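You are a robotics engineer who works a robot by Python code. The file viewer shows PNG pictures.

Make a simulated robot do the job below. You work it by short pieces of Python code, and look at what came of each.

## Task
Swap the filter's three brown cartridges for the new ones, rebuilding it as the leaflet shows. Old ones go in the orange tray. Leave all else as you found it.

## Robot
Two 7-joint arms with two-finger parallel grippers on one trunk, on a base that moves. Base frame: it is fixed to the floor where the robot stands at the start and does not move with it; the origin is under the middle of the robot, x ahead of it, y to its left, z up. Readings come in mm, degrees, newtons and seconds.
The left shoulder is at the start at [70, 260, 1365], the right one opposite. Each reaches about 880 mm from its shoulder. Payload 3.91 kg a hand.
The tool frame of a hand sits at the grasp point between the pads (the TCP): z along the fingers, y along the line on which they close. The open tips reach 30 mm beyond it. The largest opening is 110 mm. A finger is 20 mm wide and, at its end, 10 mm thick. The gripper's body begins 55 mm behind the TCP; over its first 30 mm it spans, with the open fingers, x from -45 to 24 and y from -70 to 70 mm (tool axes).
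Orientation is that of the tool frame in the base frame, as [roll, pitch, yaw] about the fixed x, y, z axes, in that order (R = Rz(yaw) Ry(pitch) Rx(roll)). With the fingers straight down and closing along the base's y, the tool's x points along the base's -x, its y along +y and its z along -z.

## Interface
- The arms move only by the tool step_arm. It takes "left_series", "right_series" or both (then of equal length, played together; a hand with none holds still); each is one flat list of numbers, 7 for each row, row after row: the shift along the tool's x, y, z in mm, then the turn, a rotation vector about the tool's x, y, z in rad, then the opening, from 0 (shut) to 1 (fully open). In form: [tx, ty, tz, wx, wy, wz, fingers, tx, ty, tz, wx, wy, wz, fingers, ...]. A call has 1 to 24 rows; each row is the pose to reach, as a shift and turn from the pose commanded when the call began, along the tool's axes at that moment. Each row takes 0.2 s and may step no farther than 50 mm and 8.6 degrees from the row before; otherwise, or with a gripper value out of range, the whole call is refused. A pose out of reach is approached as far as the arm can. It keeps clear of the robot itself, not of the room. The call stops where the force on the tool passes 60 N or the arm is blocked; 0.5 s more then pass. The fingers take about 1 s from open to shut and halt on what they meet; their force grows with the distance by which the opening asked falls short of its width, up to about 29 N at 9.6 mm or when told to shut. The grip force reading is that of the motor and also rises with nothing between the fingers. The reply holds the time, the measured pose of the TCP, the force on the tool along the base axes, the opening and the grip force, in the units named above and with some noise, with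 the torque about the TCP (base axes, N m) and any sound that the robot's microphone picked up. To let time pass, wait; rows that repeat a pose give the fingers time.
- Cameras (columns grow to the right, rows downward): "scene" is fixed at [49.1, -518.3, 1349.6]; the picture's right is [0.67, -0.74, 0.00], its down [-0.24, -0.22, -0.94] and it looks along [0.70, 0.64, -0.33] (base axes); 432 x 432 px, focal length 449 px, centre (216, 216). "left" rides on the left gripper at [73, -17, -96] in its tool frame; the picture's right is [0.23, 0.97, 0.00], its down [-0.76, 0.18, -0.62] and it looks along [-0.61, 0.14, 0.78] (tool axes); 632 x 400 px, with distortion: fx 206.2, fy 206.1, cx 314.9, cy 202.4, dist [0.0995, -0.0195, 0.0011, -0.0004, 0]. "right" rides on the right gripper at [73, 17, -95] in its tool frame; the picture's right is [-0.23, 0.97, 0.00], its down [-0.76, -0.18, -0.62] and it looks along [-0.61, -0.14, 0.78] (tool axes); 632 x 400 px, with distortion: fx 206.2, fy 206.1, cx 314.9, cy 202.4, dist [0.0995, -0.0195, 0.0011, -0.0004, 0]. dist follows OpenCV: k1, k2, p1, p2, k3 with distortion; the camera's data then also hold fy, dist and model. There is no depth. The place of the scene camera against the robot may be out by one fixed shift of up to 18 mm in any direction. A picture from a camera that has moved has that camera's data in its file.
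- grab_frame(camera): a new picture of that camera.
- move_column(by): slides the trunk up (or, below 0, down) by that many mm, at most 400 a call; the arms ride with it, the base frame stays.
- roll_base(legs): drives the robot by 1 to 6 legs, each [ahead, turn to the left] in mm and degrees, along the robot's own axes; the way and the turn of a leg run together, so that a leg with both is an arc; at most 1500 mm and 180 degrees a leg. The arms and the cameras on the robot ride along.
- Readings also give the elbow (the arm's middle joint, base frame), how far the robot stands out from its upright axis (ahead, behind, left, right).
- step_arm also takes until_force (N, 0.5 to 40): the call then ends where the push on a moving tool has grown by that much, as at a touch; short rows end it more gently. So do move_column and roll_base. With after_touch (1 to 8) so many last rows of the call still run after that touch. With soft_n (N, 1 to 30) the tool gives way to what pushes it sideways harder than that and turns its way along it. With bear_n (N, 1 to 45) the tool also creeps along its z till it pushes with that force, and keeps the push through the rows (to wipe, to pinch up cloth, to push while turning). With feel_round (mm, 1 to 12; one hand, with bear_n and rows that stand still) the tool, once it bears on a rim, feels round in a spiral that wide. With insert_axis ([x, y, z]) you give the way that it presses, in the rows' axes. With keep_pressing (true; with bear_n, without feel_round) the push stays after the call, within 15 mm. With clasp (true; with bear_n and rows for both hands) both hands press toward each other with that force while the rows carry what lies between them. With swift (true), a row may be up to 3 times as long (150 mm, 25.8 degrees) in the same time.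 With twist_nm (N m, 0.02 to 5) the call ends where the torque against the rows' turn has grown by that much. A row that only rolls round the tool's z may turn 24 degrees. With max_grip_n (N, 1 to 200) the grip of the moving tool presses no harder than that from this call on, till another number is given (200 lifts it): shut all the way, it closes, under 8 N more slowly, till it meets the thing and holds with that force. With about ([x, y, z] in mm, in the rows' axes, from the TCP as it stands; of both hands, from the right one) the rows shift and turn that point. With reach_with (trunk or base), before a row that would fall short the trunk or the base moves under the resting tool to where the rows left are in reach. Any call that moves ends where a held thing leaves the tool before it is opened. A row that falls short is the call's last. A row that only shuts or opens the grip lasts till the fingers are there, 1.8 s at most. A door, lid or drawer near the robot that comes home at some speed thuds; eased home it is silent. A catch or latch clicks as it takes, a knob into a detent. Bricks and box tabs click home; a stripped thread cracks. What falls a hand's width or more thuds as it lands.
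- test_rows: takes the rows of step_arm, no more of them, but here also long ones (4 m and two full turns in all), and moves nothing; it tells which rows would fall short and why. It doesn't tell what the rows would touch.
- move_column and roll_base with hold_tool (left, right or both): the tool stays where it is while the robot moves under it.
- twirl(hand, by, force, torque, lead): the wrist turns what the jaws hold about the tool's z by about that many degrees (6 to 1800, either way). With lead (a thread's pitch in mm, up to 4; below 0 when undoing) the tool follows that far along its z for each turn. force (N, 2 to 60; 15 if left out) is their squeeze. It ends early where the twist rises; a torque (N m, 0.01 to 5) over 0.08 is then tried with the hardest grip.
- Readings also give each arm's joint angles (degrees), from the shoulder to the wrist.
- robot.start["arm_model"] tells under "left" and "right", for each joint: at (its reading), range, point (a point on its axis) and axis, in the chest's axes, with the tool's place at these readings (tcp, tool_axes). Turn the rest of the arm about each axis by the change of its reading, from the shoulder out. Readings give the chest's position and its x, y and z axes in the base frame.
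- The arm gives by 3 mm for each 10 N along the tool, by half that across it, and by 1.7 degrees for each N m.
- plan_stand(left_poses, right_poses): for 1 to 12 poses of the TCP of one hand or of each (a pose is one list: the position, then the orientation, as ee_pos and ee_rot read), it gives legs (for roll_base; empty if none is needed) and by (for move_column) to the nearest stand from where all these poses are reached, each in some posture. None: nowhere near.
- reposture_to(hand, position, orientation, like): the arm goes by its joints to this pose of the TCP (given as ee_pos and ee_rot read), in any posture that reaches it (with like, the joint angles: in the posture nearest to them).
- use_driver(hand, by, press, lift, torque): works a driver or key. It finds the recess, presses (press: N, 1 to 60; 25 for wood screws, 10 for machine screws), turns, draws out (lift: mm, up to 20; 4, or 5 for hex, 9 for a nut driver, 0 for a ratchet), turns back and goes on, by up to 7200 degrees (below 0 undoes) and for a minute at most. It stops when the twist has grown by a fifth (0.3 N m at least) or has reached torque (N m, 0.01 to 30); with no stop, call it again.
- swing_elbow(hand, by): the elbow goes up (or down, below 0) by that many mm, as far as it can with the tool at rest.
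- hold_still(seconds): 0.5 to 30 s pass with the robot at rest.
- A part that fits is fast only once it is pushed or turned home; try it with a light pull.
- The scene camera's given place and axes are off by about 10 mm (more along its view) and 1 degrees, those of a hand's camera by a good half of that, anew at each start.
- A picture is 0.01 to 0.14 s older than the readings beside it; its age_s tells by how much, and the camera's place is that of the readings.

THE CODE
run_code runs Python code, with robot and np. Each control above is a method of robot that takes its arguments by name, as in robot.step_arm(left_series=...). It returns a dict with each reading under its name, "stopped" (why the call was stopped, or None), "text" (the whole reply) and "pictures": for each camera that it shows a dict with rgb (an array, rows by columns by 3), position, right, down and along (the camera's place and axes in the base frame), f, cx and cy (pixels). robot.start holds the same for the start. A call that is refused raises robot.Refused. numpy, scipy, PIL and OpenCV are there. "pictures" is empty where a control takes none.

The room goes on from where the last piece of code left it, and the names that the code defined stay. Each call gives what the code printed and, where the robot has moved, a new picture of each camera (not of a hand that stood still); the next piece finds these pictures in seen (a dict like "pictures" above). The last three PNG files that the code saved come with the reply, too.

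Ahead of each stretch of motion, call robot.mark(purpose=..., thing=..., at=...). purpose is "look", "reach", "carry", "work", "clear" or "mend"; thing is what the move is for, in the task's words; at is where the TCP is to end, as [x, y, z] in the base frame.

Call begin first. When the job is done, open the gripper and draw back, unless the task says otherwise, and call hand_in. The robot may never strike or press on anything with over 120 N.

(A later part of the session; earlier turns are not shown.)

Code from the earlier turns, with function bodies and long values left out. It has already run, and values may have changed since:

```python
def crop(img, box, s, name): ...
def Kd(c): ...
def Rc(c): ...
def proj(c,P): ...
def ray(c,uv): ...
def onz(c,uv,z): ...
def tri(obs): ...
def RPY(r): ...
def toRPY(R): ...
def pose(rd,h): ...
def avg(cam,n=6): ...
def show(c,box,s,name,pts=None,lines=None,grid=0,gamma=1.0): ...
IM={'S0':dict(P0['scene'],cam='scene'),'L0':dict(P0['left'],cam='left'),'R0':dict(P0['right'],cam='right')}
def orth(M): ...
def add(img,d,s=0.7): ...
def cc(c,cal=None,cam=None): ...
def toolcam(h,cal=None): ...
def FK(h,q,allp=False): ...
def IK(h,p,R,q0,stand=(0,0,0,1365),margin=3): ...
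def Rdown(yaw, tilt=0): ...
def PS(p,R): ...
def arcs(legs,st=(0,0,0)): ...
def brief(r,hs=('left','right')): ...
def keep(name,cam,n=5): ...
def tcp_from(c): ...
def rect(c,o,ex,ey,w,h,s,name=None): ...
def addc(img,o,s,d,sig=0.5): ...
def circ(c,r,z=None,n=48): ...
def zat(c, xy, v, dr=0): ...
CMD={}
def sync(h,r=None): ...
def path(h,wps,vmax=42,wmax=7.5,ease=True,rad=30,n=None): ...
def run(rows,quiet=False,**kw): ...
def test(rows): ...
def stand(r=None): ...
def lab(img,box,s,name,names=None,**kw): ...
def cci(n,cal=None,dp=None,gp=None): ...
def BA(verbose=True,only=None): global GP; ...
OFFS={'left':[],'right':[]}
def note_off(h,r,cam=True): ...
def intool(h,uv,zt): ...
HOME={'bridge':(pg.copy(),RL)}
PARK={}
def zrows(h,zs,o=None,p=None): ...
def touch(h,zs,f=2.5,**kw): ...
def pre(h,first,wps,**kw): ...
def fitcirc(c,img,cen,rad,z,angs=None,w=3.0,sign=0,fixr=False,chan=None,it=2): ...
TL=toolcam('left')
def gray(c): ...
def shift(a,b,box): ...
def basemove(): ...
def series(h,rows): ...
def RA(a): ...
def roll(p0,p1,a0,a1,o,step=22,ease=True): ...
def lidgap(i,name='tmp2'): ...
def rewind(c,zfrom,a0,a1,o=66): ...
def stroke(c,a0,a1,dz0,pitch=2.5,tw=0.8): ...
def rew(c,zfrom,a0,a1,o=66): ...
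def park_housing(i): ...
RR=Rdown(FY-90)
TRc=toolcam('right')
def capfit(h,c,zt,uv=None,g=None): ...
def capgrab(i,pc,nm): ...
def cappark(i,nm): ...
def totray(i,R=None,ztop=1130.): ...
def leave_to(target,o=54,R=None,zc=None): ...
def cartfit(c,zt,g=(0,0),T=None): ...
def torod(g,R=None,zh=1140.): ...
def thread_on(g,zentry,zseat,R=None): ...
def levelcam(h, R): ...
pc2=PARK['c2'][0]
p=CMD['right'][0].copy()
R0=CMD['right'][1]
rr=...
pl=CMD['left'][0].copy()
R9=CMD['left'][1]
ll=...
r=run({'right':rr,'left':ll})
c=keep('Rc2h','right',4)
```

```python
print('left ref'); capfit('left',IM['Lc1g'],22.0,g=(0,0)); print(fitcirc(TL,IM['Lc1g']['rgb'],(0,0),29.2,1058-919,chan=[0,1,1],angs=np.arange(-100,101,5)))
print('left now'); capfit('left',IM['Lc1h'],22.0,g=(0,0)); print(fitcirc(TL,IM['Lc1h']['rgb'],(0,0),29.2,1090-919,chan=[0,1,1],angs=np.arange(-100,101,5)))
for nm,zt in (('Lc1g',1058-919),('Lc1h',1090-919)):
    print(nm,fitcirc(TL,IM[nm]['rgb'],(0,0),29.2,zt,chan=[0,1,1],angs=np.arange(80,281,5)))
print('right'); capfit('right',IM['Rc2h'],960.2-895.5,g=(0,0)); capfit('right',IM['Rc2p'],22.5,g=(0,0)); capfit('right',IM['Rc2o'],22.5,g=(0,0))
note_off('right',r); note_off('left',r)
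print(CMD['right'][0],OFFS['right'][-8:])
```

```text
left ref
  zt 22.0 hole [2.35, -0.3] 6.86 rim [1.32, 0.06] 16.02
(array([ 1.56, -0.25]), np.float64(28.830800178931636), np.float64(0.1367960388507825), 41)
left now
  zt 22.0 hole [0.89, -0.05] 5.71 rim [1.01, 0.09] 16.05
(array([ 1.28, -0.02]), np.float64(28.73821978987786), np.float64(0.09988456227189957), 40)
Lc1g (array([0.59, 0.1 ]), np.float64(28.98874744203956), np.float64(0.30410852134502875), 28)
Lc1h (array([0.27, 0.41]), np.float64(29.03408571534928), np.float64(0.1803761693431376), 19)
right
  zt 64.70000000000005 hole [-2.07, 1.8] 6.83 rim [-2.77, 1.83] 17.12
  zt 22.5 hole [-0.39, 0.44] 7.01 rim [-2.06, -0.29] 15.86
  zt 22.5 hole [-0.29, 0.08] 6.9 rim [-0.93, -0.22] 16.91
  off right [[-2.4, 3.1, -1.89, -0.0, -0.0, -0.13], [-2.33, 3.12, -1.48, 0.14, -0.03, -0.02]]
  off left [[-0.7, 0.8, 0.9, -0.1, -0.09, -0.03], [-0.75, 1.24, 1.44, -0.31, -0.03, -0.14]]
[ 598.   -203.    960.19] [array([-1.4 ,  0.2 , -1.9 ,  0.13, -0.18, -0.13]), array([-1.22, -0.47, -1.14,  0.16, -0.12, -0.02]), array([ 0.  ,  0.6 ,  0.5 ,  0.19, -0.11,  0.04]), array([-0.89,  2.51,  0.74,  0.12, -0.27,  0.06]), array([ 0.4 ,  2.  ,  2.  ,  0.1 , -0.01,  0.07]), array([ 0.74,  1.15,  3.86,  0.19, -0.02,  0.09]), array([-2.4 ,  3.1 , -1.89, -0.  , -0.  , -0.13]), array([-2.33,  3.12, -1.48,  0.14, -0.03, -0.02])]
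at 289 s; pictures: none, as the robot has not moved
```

```python
CMD['right']=(CMD['right'][0]+np.array([-1.7,1.9,-2.0]),CMD['right'][1])
robot.mark(purpose='carry',thing='blue cap of the white cartridge',at=[695.,301.1,1058.])
ll=path('left',[((695.1,301.1,1071),R9)],vmax=10,n=3); rr=path('right',[(pc2+[0,0,0.3],RR,44)],vmax=22,n=len(ll))
print(len(ll),len(rr))
r=run({'left':ll,'right':rr})
r=touch('left',np.array([1067.5,1064.5,1062,1060,1058.5,1057,1055.5]),f=3.5)
c=keep('Lc1s','left',4); show(c,(220,90,420,240),4.5,'a.png',grid=20)
c=keep('Rc2h','right',4); show(c,(220,90,420,240),4.5,'c.png',grid=20); capfit('right',c,22.5,g=(0,0))
```

```text
3 3
t 290.5 stopped: None
  left [694.4, 301.3, 1072.7] [-180.0, -0.2, -2.9] F [0.2, 0.1, -1.3] M [-0.01, -0.02, 0.04] w 32.9 g 29.2 q [99.9, 19.0, -114.9, 95.8, -67.4, 7.1, -23.2]
  right [598.3, -202.7, 920.1] [180.0, 0.0, 86.9] F [-0.2, 0.0, 0.4] M [0.01, -0.02, -0.01] w 44.5 g 0.0 q [81.9, 47.5, -124.2, 115.8, -54.6, -21.5, -107.5]
  > left joints allow a turn about the tool's z of: [160.0, -200.0]
  > right joints allow a turn about the tool's z of: [280.0, -60.0]
t 292.5 stopped: stopped in row 7 (left hand): the force on the tool changed by as much as was asked; the commanded pose now lies on the row's line, as far along as the tool got
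  left [696.2, 301.5, 1061.4] [-180.0, -0.1, -2.9] F [-0.1, 0.3, 0.6] M [-0.02, 0.01, -0.03] w 32.9 g 28.8 q [98.5, 18.8, -115.3, 95.0, -66.7, 6.1, -23.7]
  > left joints allow a turn about the tool's z of: [160.0, -200.0]
  > stopped in row 7 (left hand): the force on the tool changed by as much as was asked; the commanded pose now lies on the row's line, as far along as the tool got
  touch z 1060.0
  zt 22.5 hole [2.0, -0.13] 6.94 rim [1.53, -0.61] 16.73
at 293 s; pictures: scene, right, left, a.png, c.png
```

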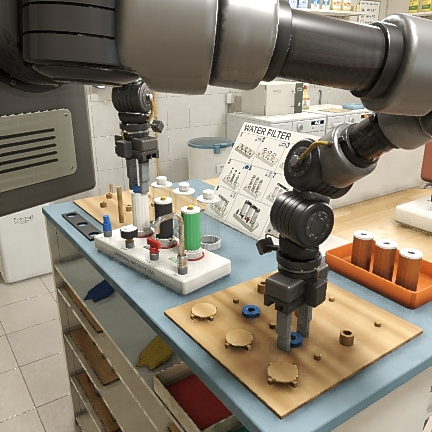

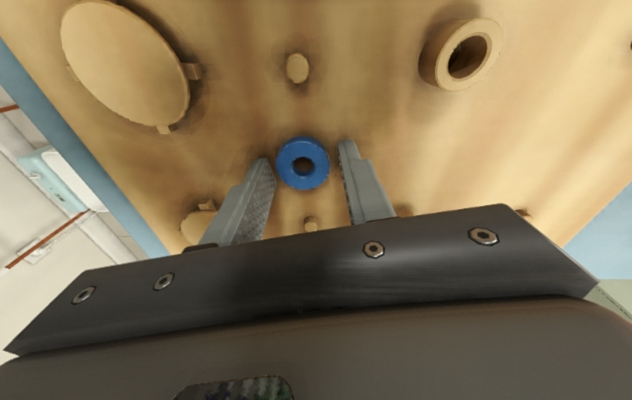

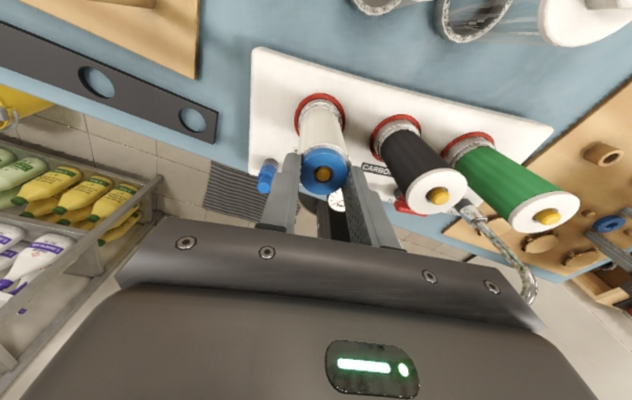

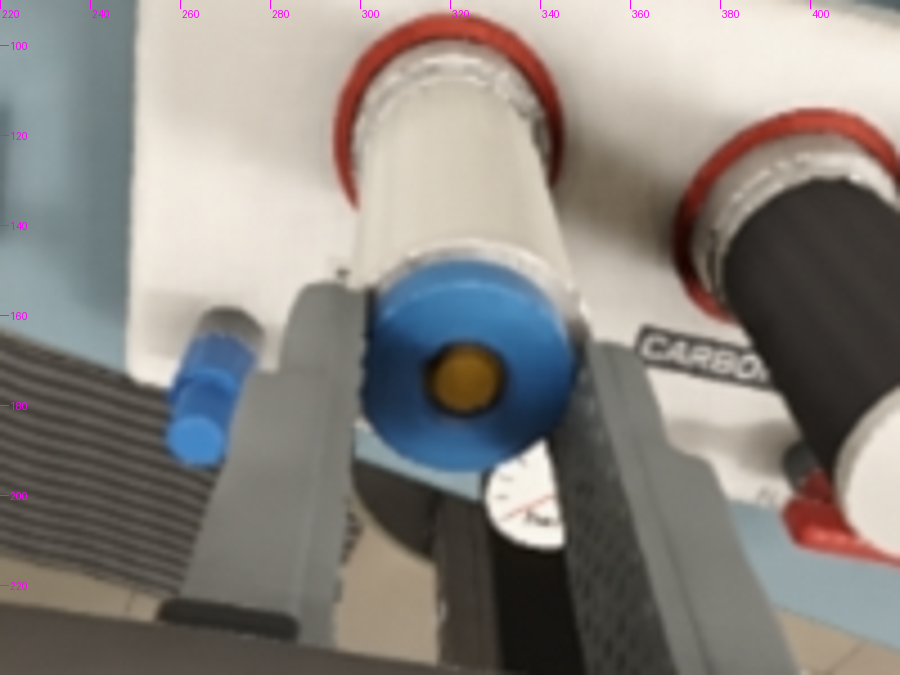

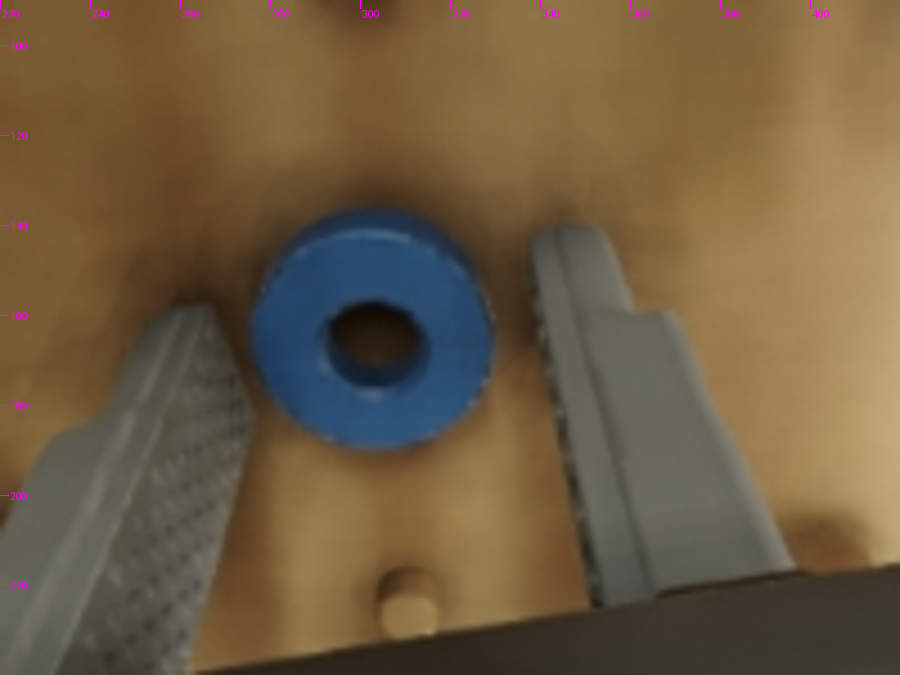

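```python
capfit('right',IM['Rc2h'],24.5,g=(0,0))
pl=CMD['left'][0].copy(); pr=CMD['right'][0]+np.array([-0.4,0.6,-0.6])
robot.mark(purpose='reach',thing='blue cap of the black cartridge',at=[float(x) for x in pr])
r=run({'left':[(pl,R9,46/110),(pl+[0,0,1],R9,46/110)],'right':[(pr,RR,44/110),(pr,RR,0)]})
c=keep('Rc2g2','right',4); g2=capfit('right',c,23.8,g=(0,0)); print(g2)
show(c,(220,90,420,240),4.5,'c.png',grid=20)
```

```text
zt 24.5 hole [1.08, -0.58] 6.98 rim [0.49, -0.99] 17.02
t 293.7 stopped: None
  left [695.6, 301.4, 1059.9] [-180.0, -0.2, -2.9] F [-0.4, 0.7, 0.2] M [0.02, 0.0, 0.03] w 45.8 g 0.0 q [98.6, 18.8, -115.3, 95.0, -66.8, 6.2, -23.7]
  right [597.8, -203.1, 918.1] [180.0, 0.0, 86.9] F [-0.4, -0.4, 0.2] M [0.03, 0.01, -0.03] w 31.4 g 28.5 q [81.8, 47.4, -124.2, 115.8, -54.6, -21.6, -107.4]
  > left joints allow a turn about the tool's z of: [160.0, -200.0]
  > right joints allow a turn about the tool's z of: [280.0, -70.0]
  zt 23.8 hole [0.62, 0.23] 6.98 rim [-0.97, -0.44] 16.02
[-0.17 -0.1 ]
at 294 s; pictures: scene, right, left, c.png
```

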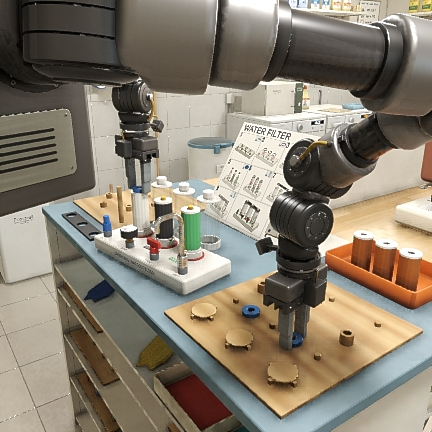

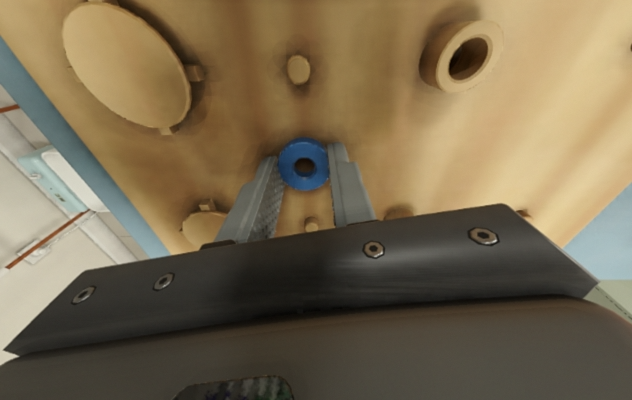

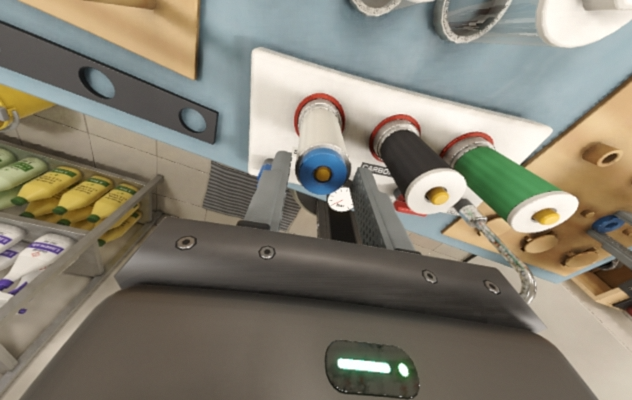

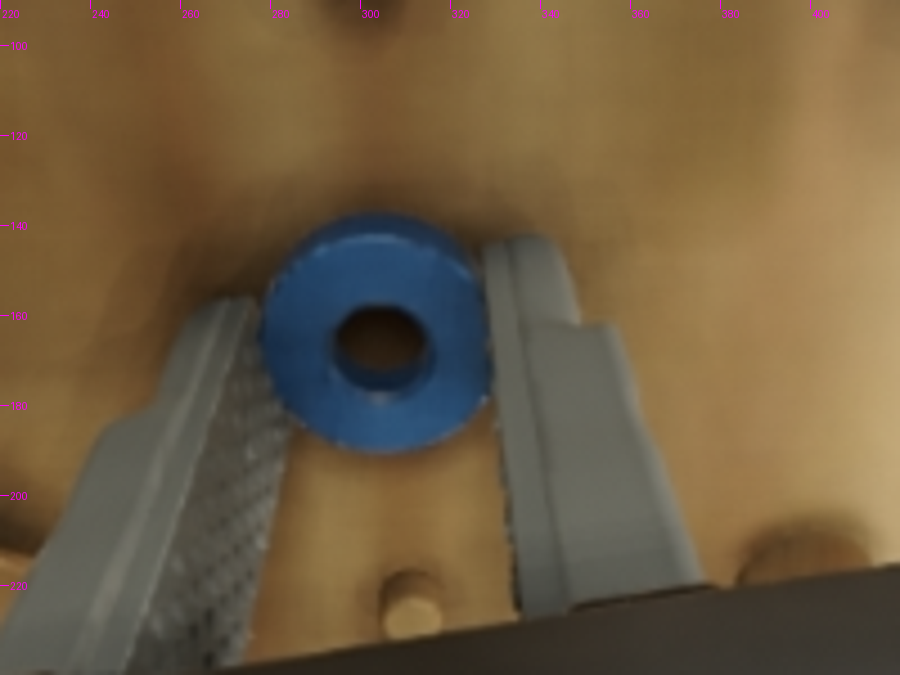

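```python
ph1=PARK['h1'][0]
robot.mark(purpose='carry',thing='blue cap of the black cartridge',at=[689.6,207.6,1090.])
p=CMD['right'][0].copy()
rr=pre('right',[(p+[0,0,4],RR,0),(p+[0,0,16],RR,0)],[(p+[0,0,130],RR),((655,-30,1104),RR),((689.6,207.6,1104),RR),((689.6,207.6,1088),RR)],rad=30,vmax=42)
pl=CMD['left'][0].copy()
ll=path('left',[((pl[0],pl[1],1100),R9,48),((ph1[0],ph1[1],1100),RA(0),72),((ph1[0],ph1[1],1064),RA(0),72)],rad=18,vmax=30,n=len(rr))
print(len(rr),len(ll))
for a,b in zip(rr,ll): print(a[0].round(0),b[0].round(0))
if len(ll)>len(rr): rr+= [rr[-1]]*(len(ll)-len(rr))
test({'right':rr,'left':ll})
```

```text
17 17
[ 598. -202.  922.] [ 695.  301. 1076.]
[ 598. -202.  934.] [ 700.  304. 1097.]
[ 598. -202.  956.] [ 707.  307. 1100.]
[ 598. -202.  996.] [ 717.  311. 1100.]
[ 599. -199. 1036.] [ 726.  316. 1100.]
[ 608. -170. 1058.] [ 736.  321. 1100.]
[ 621. -134. 1070.] [ 746.  325. 1100.]
[ 633.  -97. 1082.] [ 755.  330. 1100.]
[ 645.  -61. 1094.] [ 765.  335. 1100.]
[ 655.  -23. 1103.] [ 775.  339. 1100.]
[ 662.   16. 1104.] [ 784.  344. 1100.]
[ 668.   56. 1104.] [ 794.  349. 1100.]
[ 673.   96. 1104.] [ 804.  353. 1100.]
[ 679.  135. 1104.] [ 812.  357. 1099.]
[ 685.  175. 1104.] [ 819.  361. 1094.]
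[ 689.  204. 1101.] [ 822.  362. 1074.]
[ 690.  208. 1088.] [ 822.  362. 1064.]
every row is in reach
at 294 s; pictures: scene
```

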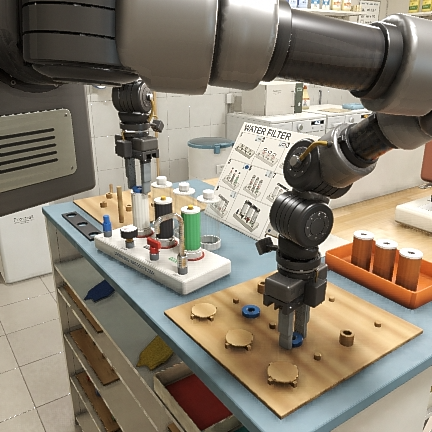

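```python
r=run({'right':rr,'left':ll}); note_off('right',r); note_off('left',r)
c=keep('Rc2i','right',4); show(c,(220,70,420,220),4.5,'a.png',grid=20)
show(IM['Rc2g'],(220,70,420,220),4.5,'b.png',grid=20)
c=keep('Lp1h','left',4); show(c,(220,70,420,220),4.5,'c.png',grid=20)
for nm,zt,zc in (('Rc2g',1060.6-919,22.5),('Rc2i',1088.5-919,23.8)):
    print(nm,fitcirc(TRc,IM[nm]['rgb'],(0,0),29.2,zt,chan=[0,1,1],angs=np.arange(-100,101,5))); capfit('right',IM[nm],zc,g=(0,0))
print(fitcirc(TL,IM['Lp1h']['rgb'],(0,0),28.3,1064-1008.3))
```

```text
t 297.6 stopped: None
  right [691.1, 205.0, 1089.1] [180.0, 0.0, 87.0] F [-0.6, -0.2, -0.1] M [-0.01, -0.01, 0.05] w 31.4 g 29.1 q [99.7, -13.2, -111.8, 71.3, -69.9, 16.4, -85.0]
  left [824.3, 361.4, 1065.2] [-179.8, 0.3, 87.1] F [0.5, 0.4, -0.6] M [-0.01, 0.03, -0.01] w 71.8 g 0.0 q [95.0, 8.5, -120.5, 48.8, -69.8, 23.2, 33.9]
  > left joints allow a turn about the tool's z of: [220.0, -150.0]
  > right joints allow a turn about the tool's z of: [260.0, -110.0]
  off right [[1.5, -2.6, 1.1, -0.0, -0.0, -0.03], [0.81, -0.56, 2.02, 0.11, -0.12, 0.06]]
  off left [[2.3, -0.6, 1.2, -0.29, 0.21, -0.03], [0.19, 0.71, 1.51, -0.24, 0.01, -0.09]]
Rc2g (array([-1.77, -0.75]), np.float64(29.37549448689704), np.float64(0.2414865631975971), 41)
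  zt 22.5 hole [-0.09, 0.45] 7.14 rim [-2.02, -0.13] 16.05
Rc2i (array([ 2.48, -2.02]), np.float64(29.028405498687544), np.float64(0.1703846726389937), 40)
  zt 23.8 hole [0.93, 0.61] 7.57 rim [-0.88, -0.25] 16.05
(array([ 2.2 , -1.49]), np.float64(28.382338750076862), np.float64(0.25667707705340703), 60)
at 298 s; pictures: scene, right, left, a.png, b.png, c.png
```

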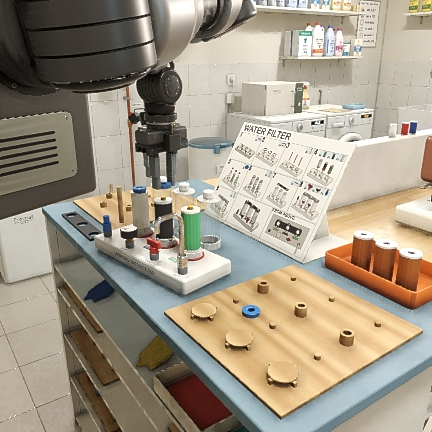

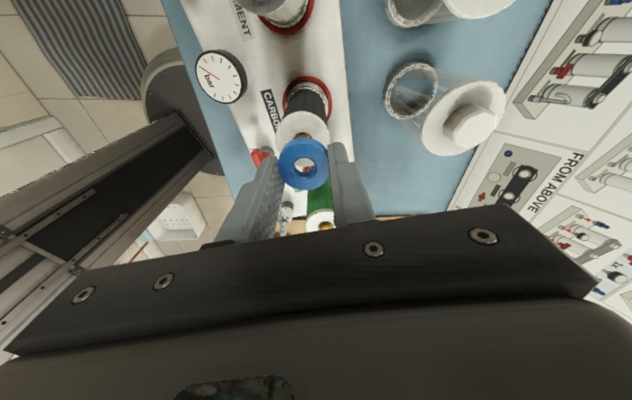

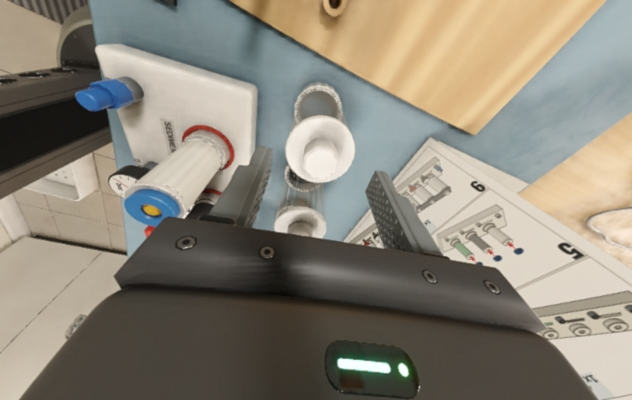

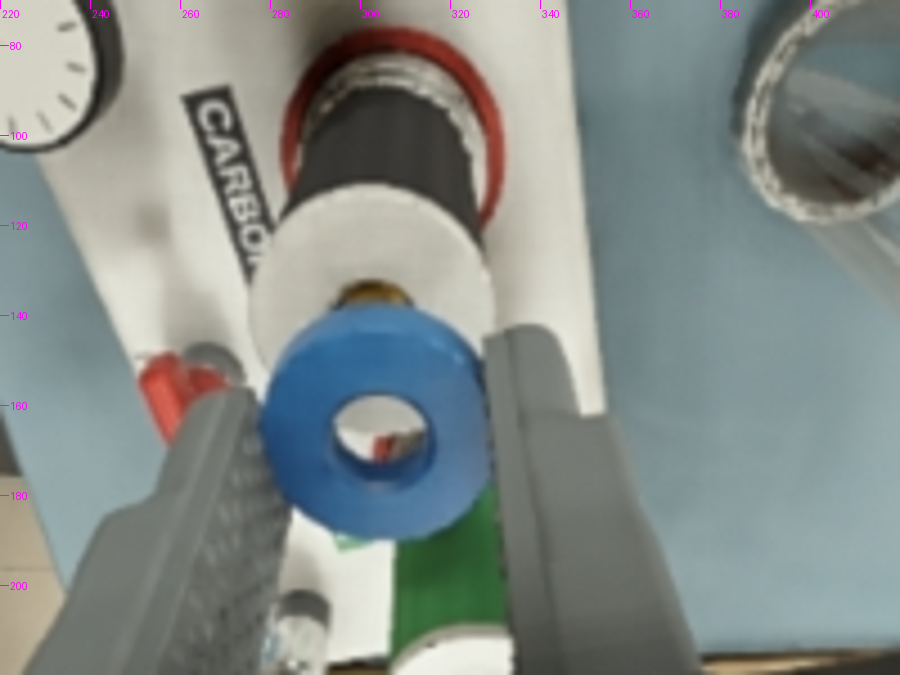

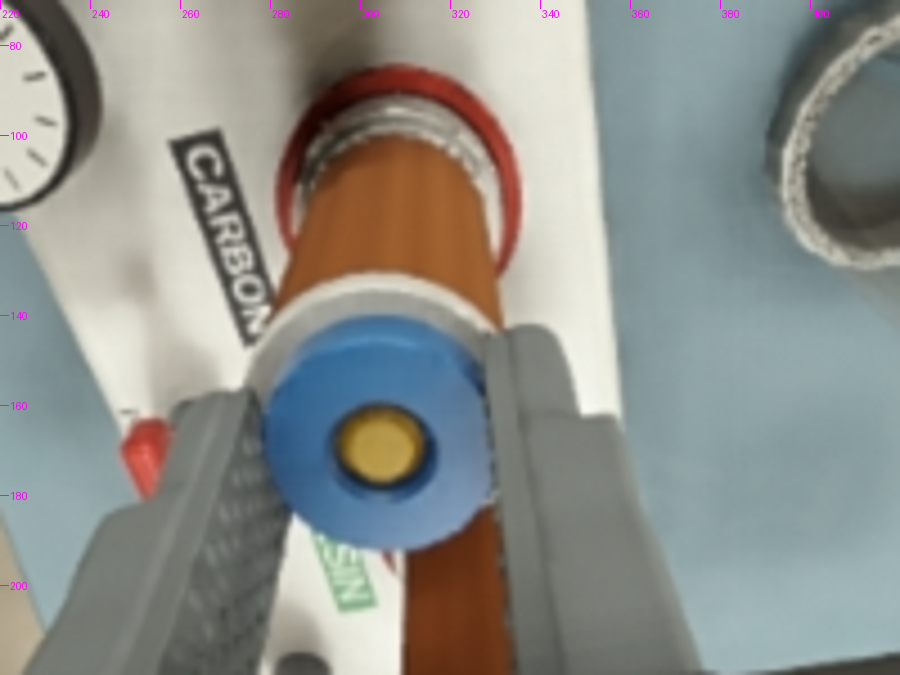

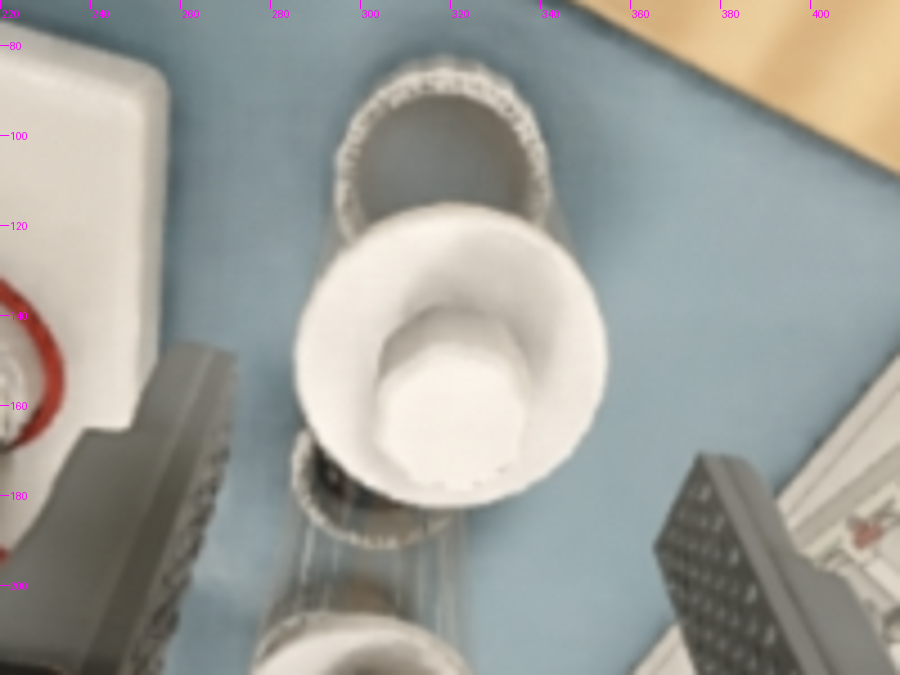

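```python
c=IM['Rc2i']; T=dict(TRc); T['rgb']=c['rgb']
print(fitcirc(TRc,c['rgb'],(3,-1),20.5,61.5,angs=np.arange(-85,86,5)))
print(fitcirc(TRc,c['rgb'],(3,-1),8,61.5,angs=np.arange(-50,51,5),w=2,fixr=True,sign=1))
show(T,(270,100,340,190),11,'a.png',lines=[circ((3.2,-1.1),6,61.5),circ((3.2,-1.1),6,54.5),circ((0.6,0.3),7,23.8),circ((0.6,0.3),17,23.8)])
print(fitcirc(TL,IM['Lp1h']['rgb'],(2,-1.5),28.3,1065.3-1008.3)); 
for nm in ('Lp1','Lh1'): print(nm,fitcirc(TL,IM[nm]['rgb'],(0,0),28.3,-16))
```

```text
(array([ 3.77, -2.16]), np.float64(21.200828474079245), np.float64(0.2007961895110313), 35)
(array([ 2.44, -1.98]), 8, np.float64(0.08312712850956316), 21)
(array([ 1.62, -1.32]), np.float64(28.61724009190717), np.float64(0.2818174167884653), 60)
Lp1 (array([ 1.99, -0.82]), np.float64(28.655755196733683), np.float64(0.4355405439700917), 49)
Lh1 (array([ 1.34, -0.13]), np.float64(27.693540281537977), np.float64(0.5789446653148786), 49)
at 298 s; pictures: a.png
```

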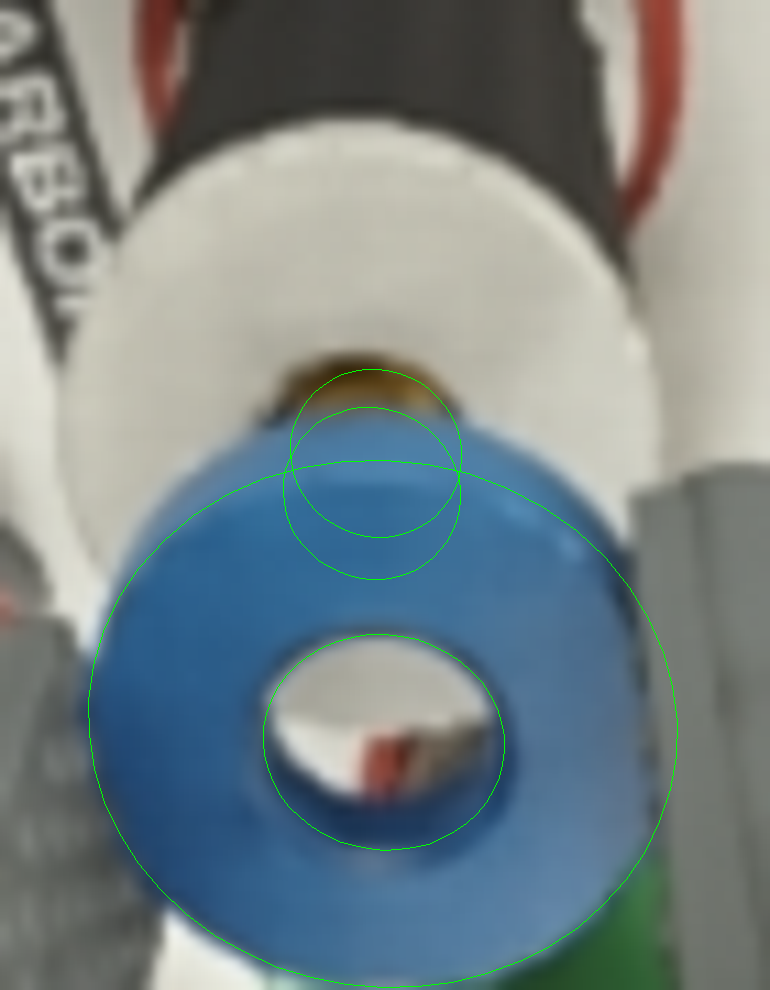

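```python
CMD['right']=(CMD['right'][0]+np.array([1.8,-2.7,0.5]),RR)
gh1=np.array([820.7,362.9,992.3])
robot.mark(purpose='carry',thing='blue cap of the black cartridge',at=[689.6,207.6,1060.])
ll=path('left',[(gh1,RA(0),70)],vmax=26); rr=path('right',[((689.6,207.6,1078),RR),((689.6,207.6,1071),RR)],vmax=10,rad=3,n=len(ll))
print(len(ll),len(rr))
r=run({'left':ll,'right':rr})
r=touch('right',np.array([1067.5,1064.5,1062,1060,1058.5,1057,1055.5]),f=3.5)
c=keep('Rc2s','right',4); show(c,(220,70,420,220),4.5,'a.png',grid=20)
c=keep('Lp1i','left',4); show(c,(220,110,420,260),4.5,'c.png',grid=20); print(fitcirc(TL,c['rgb'],(0,0),28.3,-16))
```

```text
4 4
t 299.0 stopped: None
  left [819.8, 363.8, 994.2] [-179.8, 0.4, 87.1] F [0.2, 0.4, 0.2] M [0.0, 0.01, -0.02] w 70.1 g 0.1 q [87.4, 6.5, -122.4, 42.2, -64.7, 22.0, 32.1]
  right [689.2, 210.8, 1072.4] [180.0, 0.0, 87.0] F [0.3, 0.0, 0.2] M [-0.01, 0.0, -0.01] w 31.4 g 29.1 q [98.0, -14.0, -112.8, 70.1, -68.9, 15.4, -85.0]
  > left joints allow a turn about the tool's z of: [220.0, -170.0]
  > right joints allow a turn about the tool's z of: [260.0, -110.0]
t 301.0 stopped: stopped in row 7 (right hand): the force on the tool changed by as much as was asked; the commanded pose now lies on the row's line, as far along as the tool got
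  right [687.8, 209.8, 1060.2] [180.0, 0.0, 87.0] F [-0.8, -1.1, 0.2] M [0.03, 0.01, 0.0] w 31.4 g 28.5 q [96.7, -14.1, -113.6, 69.7, -68.2, 14.5, -85.2]
  > right joints allow a turn about the tool's z of: [260.0, -110.0]
  > stopped in row 7 (right hand): the force on the tool changed by as much as was asked; the commanded pose now lies on the row's line, as far along as the tool got
  touch z 1060.3
(array([1.87, 0.38]), np.float64(27.66566777334859), np.float64(0.6600255763192209), 49)
at 301 s; pictures: scene, right, left, a.png, c.png
```

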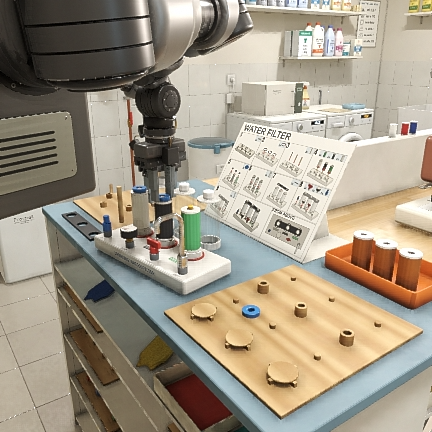

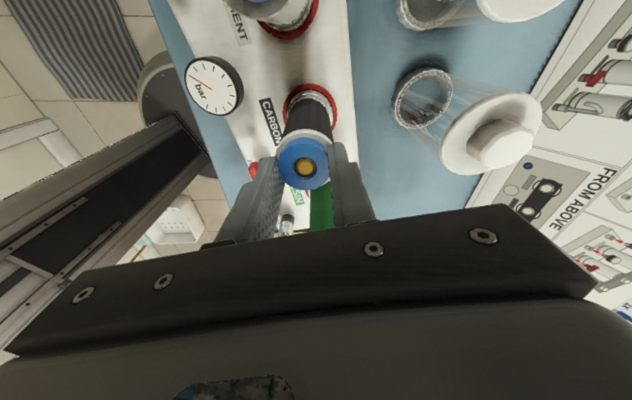

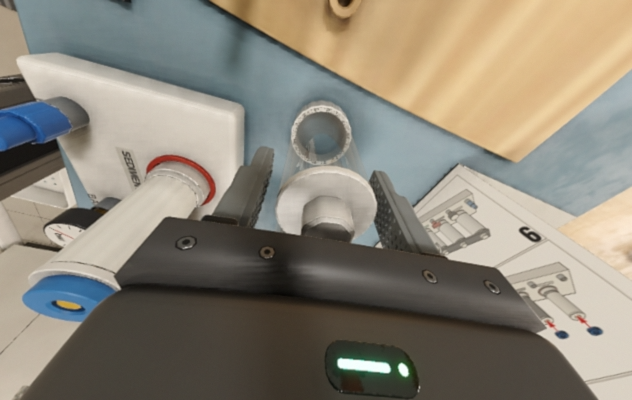

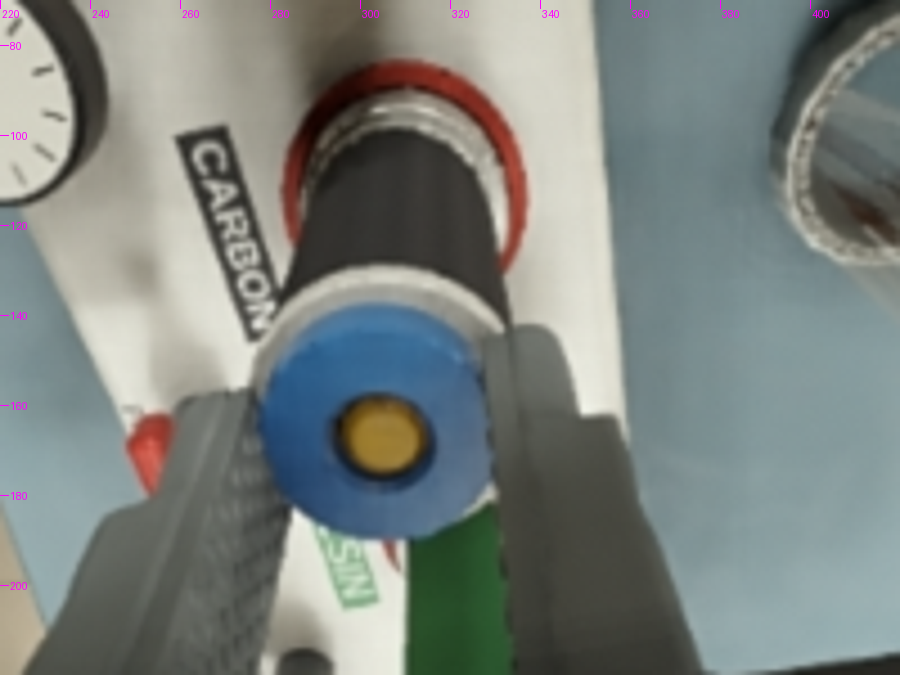

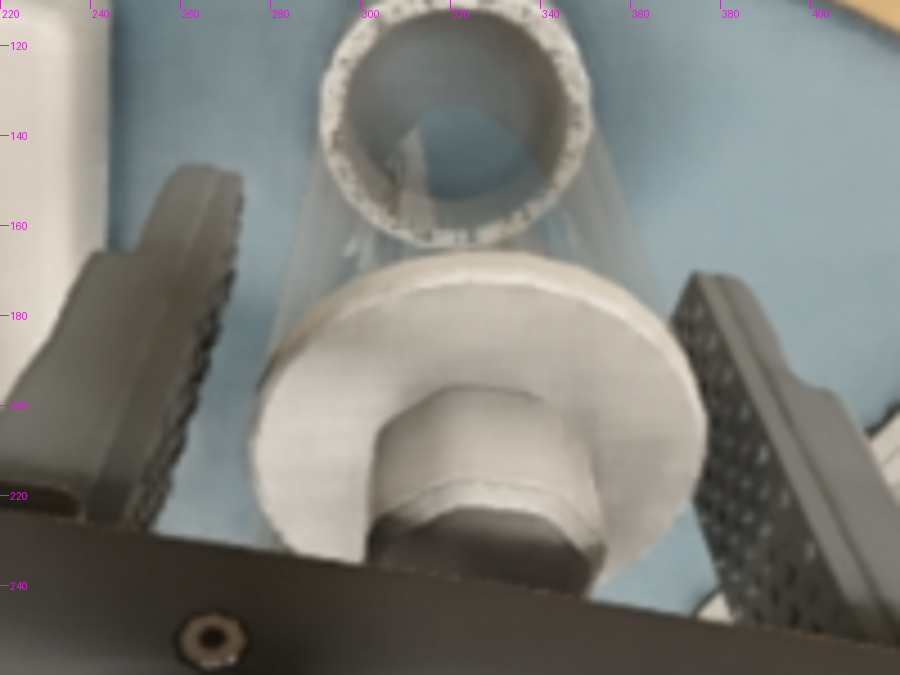

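```python
robot.mark(purpose='reach',thing='housing of the white cartridge',at=[float(x) for x in gh1])
pr=CMD['right'][0].copy()
r=run({'right':[(pr,RR,46/110)],'left':[(gh1,RA(0),0)]})
c=keep('Lp1j','left',4); show(c,(220,90,420,260),4.5,'c.png',grid=20)
show(IM['Lp1'],(220,90,420,260),4.5,'a.png',grid=20); show(IM['Lh1f'],(220,90,420,260),4.5,'b.png',grid=20)
for nm in ('Lp1j','Lp1','Lh1f','Lh1g'):
    print(nm,fitcirc(TL,IM[nm]['rgb'],(1,0),28.3,-16,angs=np.r_[np.arange(-120,-50,4),np.arange(50,120,4)]),fitcirc(TL,IM[nm]['rgb'],(1,0),27,112,angs=np.arange(-100,101,5)))
```

```text
t 302.4 stopped: None
  right [687.6, 209.6, 1060.0] [180.0, 0.0, 87.0] F [0.0, -0.1, 0.3] M [0.03, 0.03, 0.0] w 45.7 g 0.0 q [96.7, -14.1, -113.6, 69.8, -68.2, 14.4, -85.2]
  left [819.7, 363.5, 994.1] [-179.7, 0.4, 87.1] F [1.7, -0.1, 1.2] M [0.05, -0.03, 0.02] w 56.5 g 28.5 q [87.3, 6.4, -122.5, 42.1, -64.7, 22.1, 32.1]
  > left_mean force: [0.33, 0.27, 0.44]
  > right_mean force: [0.08, -0.04, 0.01]
  > left joints allow a turn about the tool's z of: [220.0, -170.0]
  > right joints allow a turn about the tool's z of: [260.0, -110.0]
Lp1j (array([-0.39, -0.04]), np.float64(27.417702057642728), np.float64(0.19639997141445775), 35) (array([0.3 , 0.95]), np.float64(28.079370191129975), np.float64(0.2626641230112092), 38)
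Lp1 (array([0.43, 0.34]), np.float64(27.82017196477404), np.float64(0.10981756802848253), 36) (array([0.97, 0.68]), np.float64(28.491869512077237), np.float64(0.29863932145442007), 41)
Lh1f (array([ 0.96, -1.2 ]), np.float64(28.91203796709865), np.float64(0.21627797035595542), 36) (array([0.86, 0.17]), np.float64(28.59882052430767), np.float64(0.1870585444937909), 41)
Lh1g (array([ 1.63, -0.46]), np.float64(28.138834081255755), np.float64(0.3850359185198151), 36) (array([5.14, 0.19]), np.float64(25.598691441620776), np.float64(0.6632418086354512), 41)
at 302 s; pictures: scene, right, left, c.png, a.png, b.png
```

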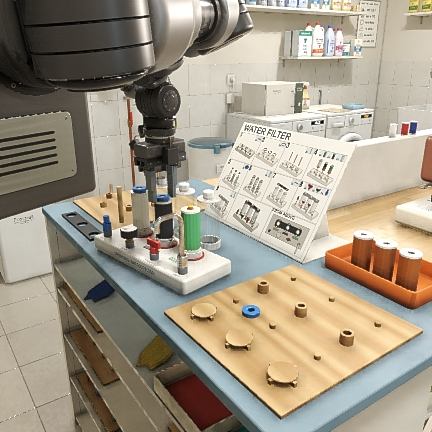

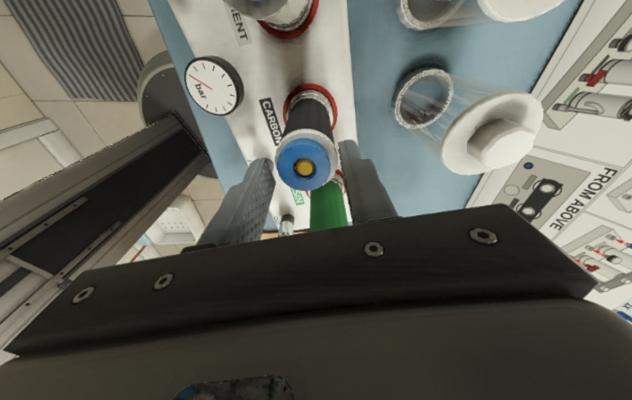

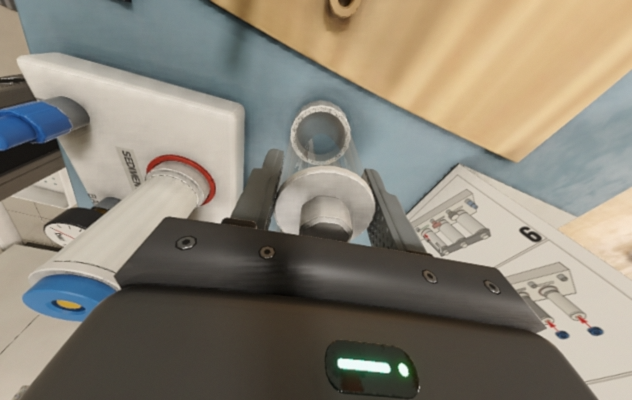

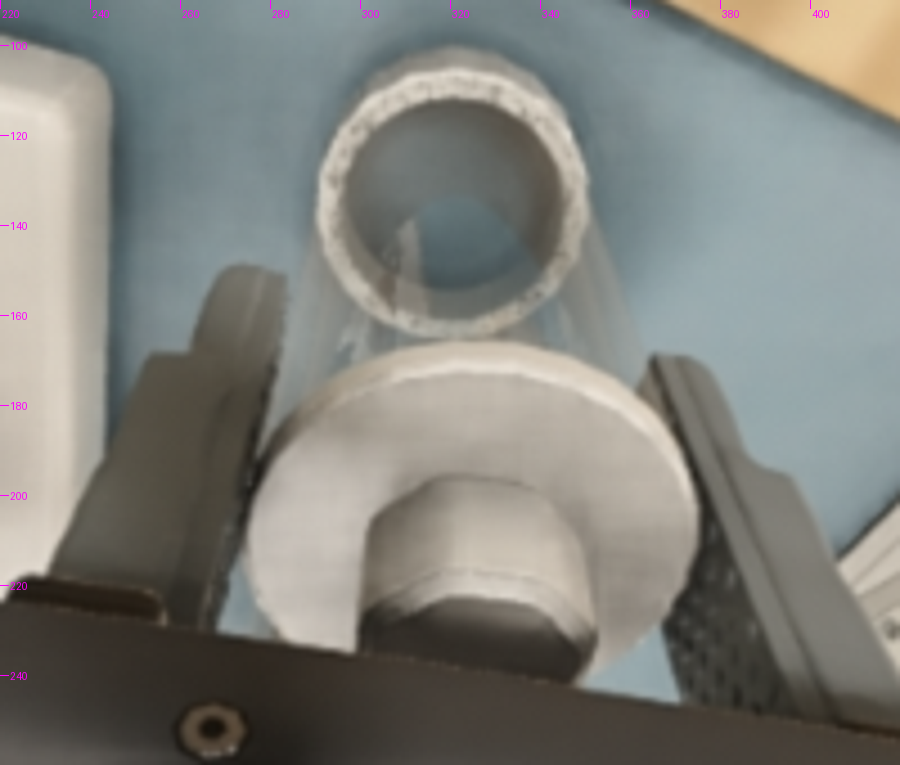

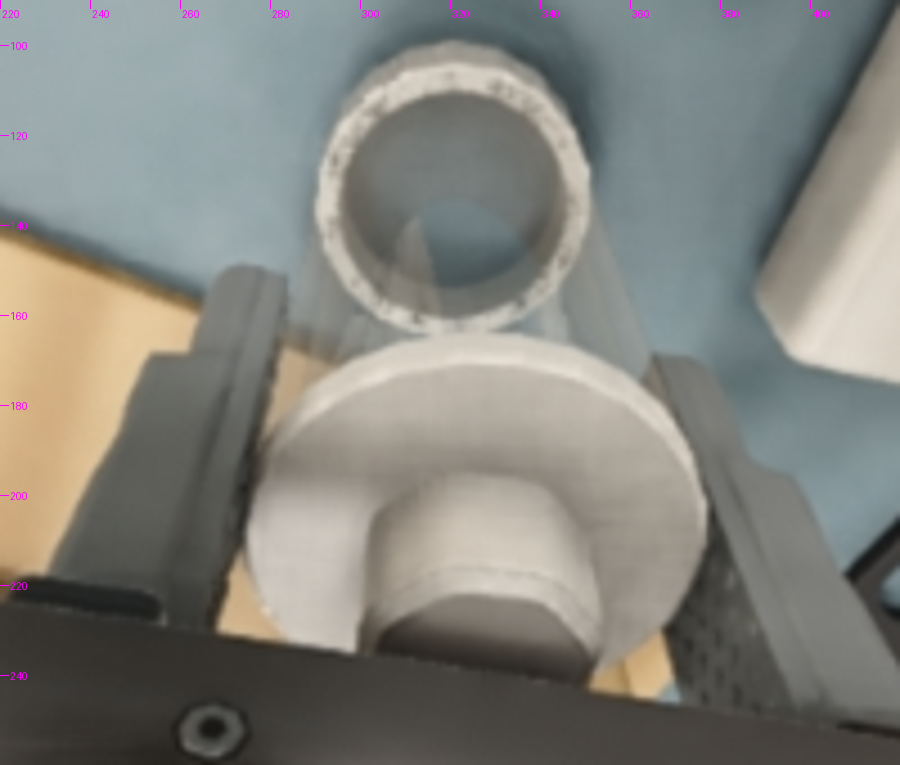

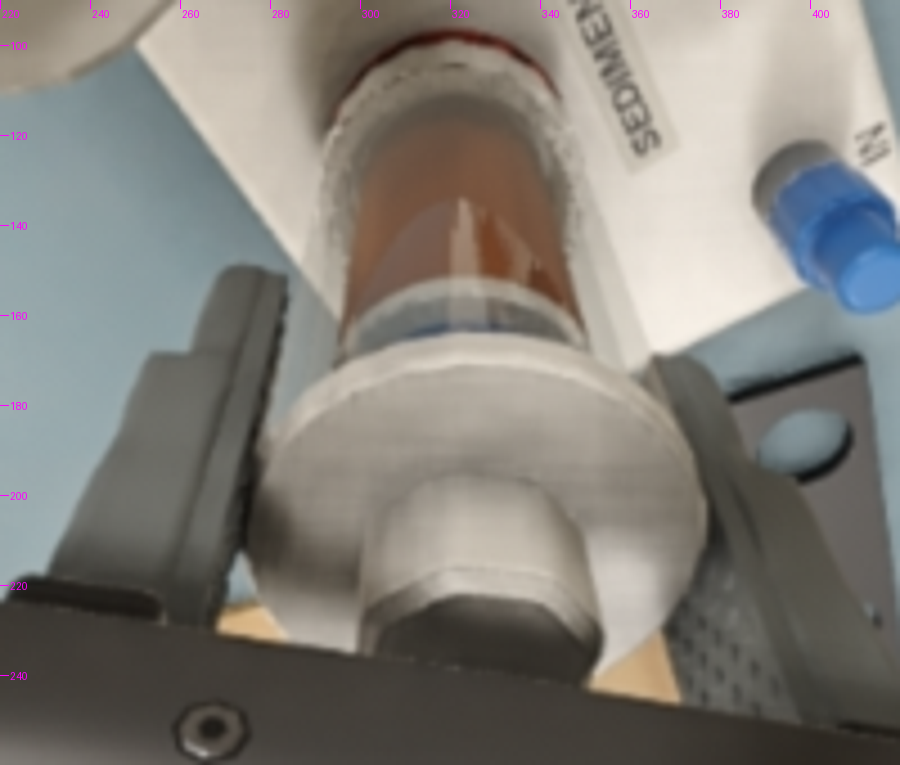

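```python
pc3=PARK['c3'][0]
robot.mark(purpose='reach',thing='blue cap of the green cartridge',at=[float(x) for x in pc3])
p=CMD['right'][0].copy()
rr=path('right',[((p[0],p[1],1092),RR,46),((655,10,1092),RR,46),(pc3+[0,0,120],RR,46),(pc3+[0,0,36],RR,46)],rad=16,vmax=40)
for a in rr: print(a[0].round(0))
r=run({'right':rr}); note_off('right',r)
c=keep('Rc3h','right',4); show(c,(220,90,420,240),4.5,'c.png',grid=20)
for zt in (58,60,62): capfit('right',c,zt,g=(0,0))
```

```text
[ 690.  207. 1080.]
[ 684.  176. 1092.]
[ 678.  140. 1092.]
[ 671.  103. 1092.]
[ 665.   66. 1092.]
[ 658.   30. 1092.]
[ 650.   -6. 1085.]
[ 640.  -38. 1069.]
[ 630.  -71. 1054.]
[ 622.  -99. 1034.]
[ 621. -101.  996.]
[ 621. -101.  969.]
[ 621. -101.  955.]
t 305.4 stopped: None
  right [618.8, -98.1, 953.2] [180.0, 0.0, 87.0] F [1.1, 0.0, 0.0] M [-0.04, -0.01, -0.02] w 45.7 g 0.0 q [86.5, 31.5, -120.3, 115.8, -61.6, -16.3, -89.5]
  > right joints allow a turn about the tool's z of: [260.0, -80.0]
  off right [[-2.2, 2.9, -2.29, -0.0, -0.0, -0.03], [-0.75, 3.07, -0.6, 0.04, -0.17, -0.06]]
  zt 58 hole [1.85, 1.27] 6.97 rim [1.47, 0.83] 16.93
  zt 60 hole [1.09, 1.0] 7.03 rim [0.67, 0.57] 17.15
  zt 62 hole [0.28, 0.74] 7.14 rim [-0.11, 0.31] 17.39
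at 305 s; pictures: scene, right, c.png
```

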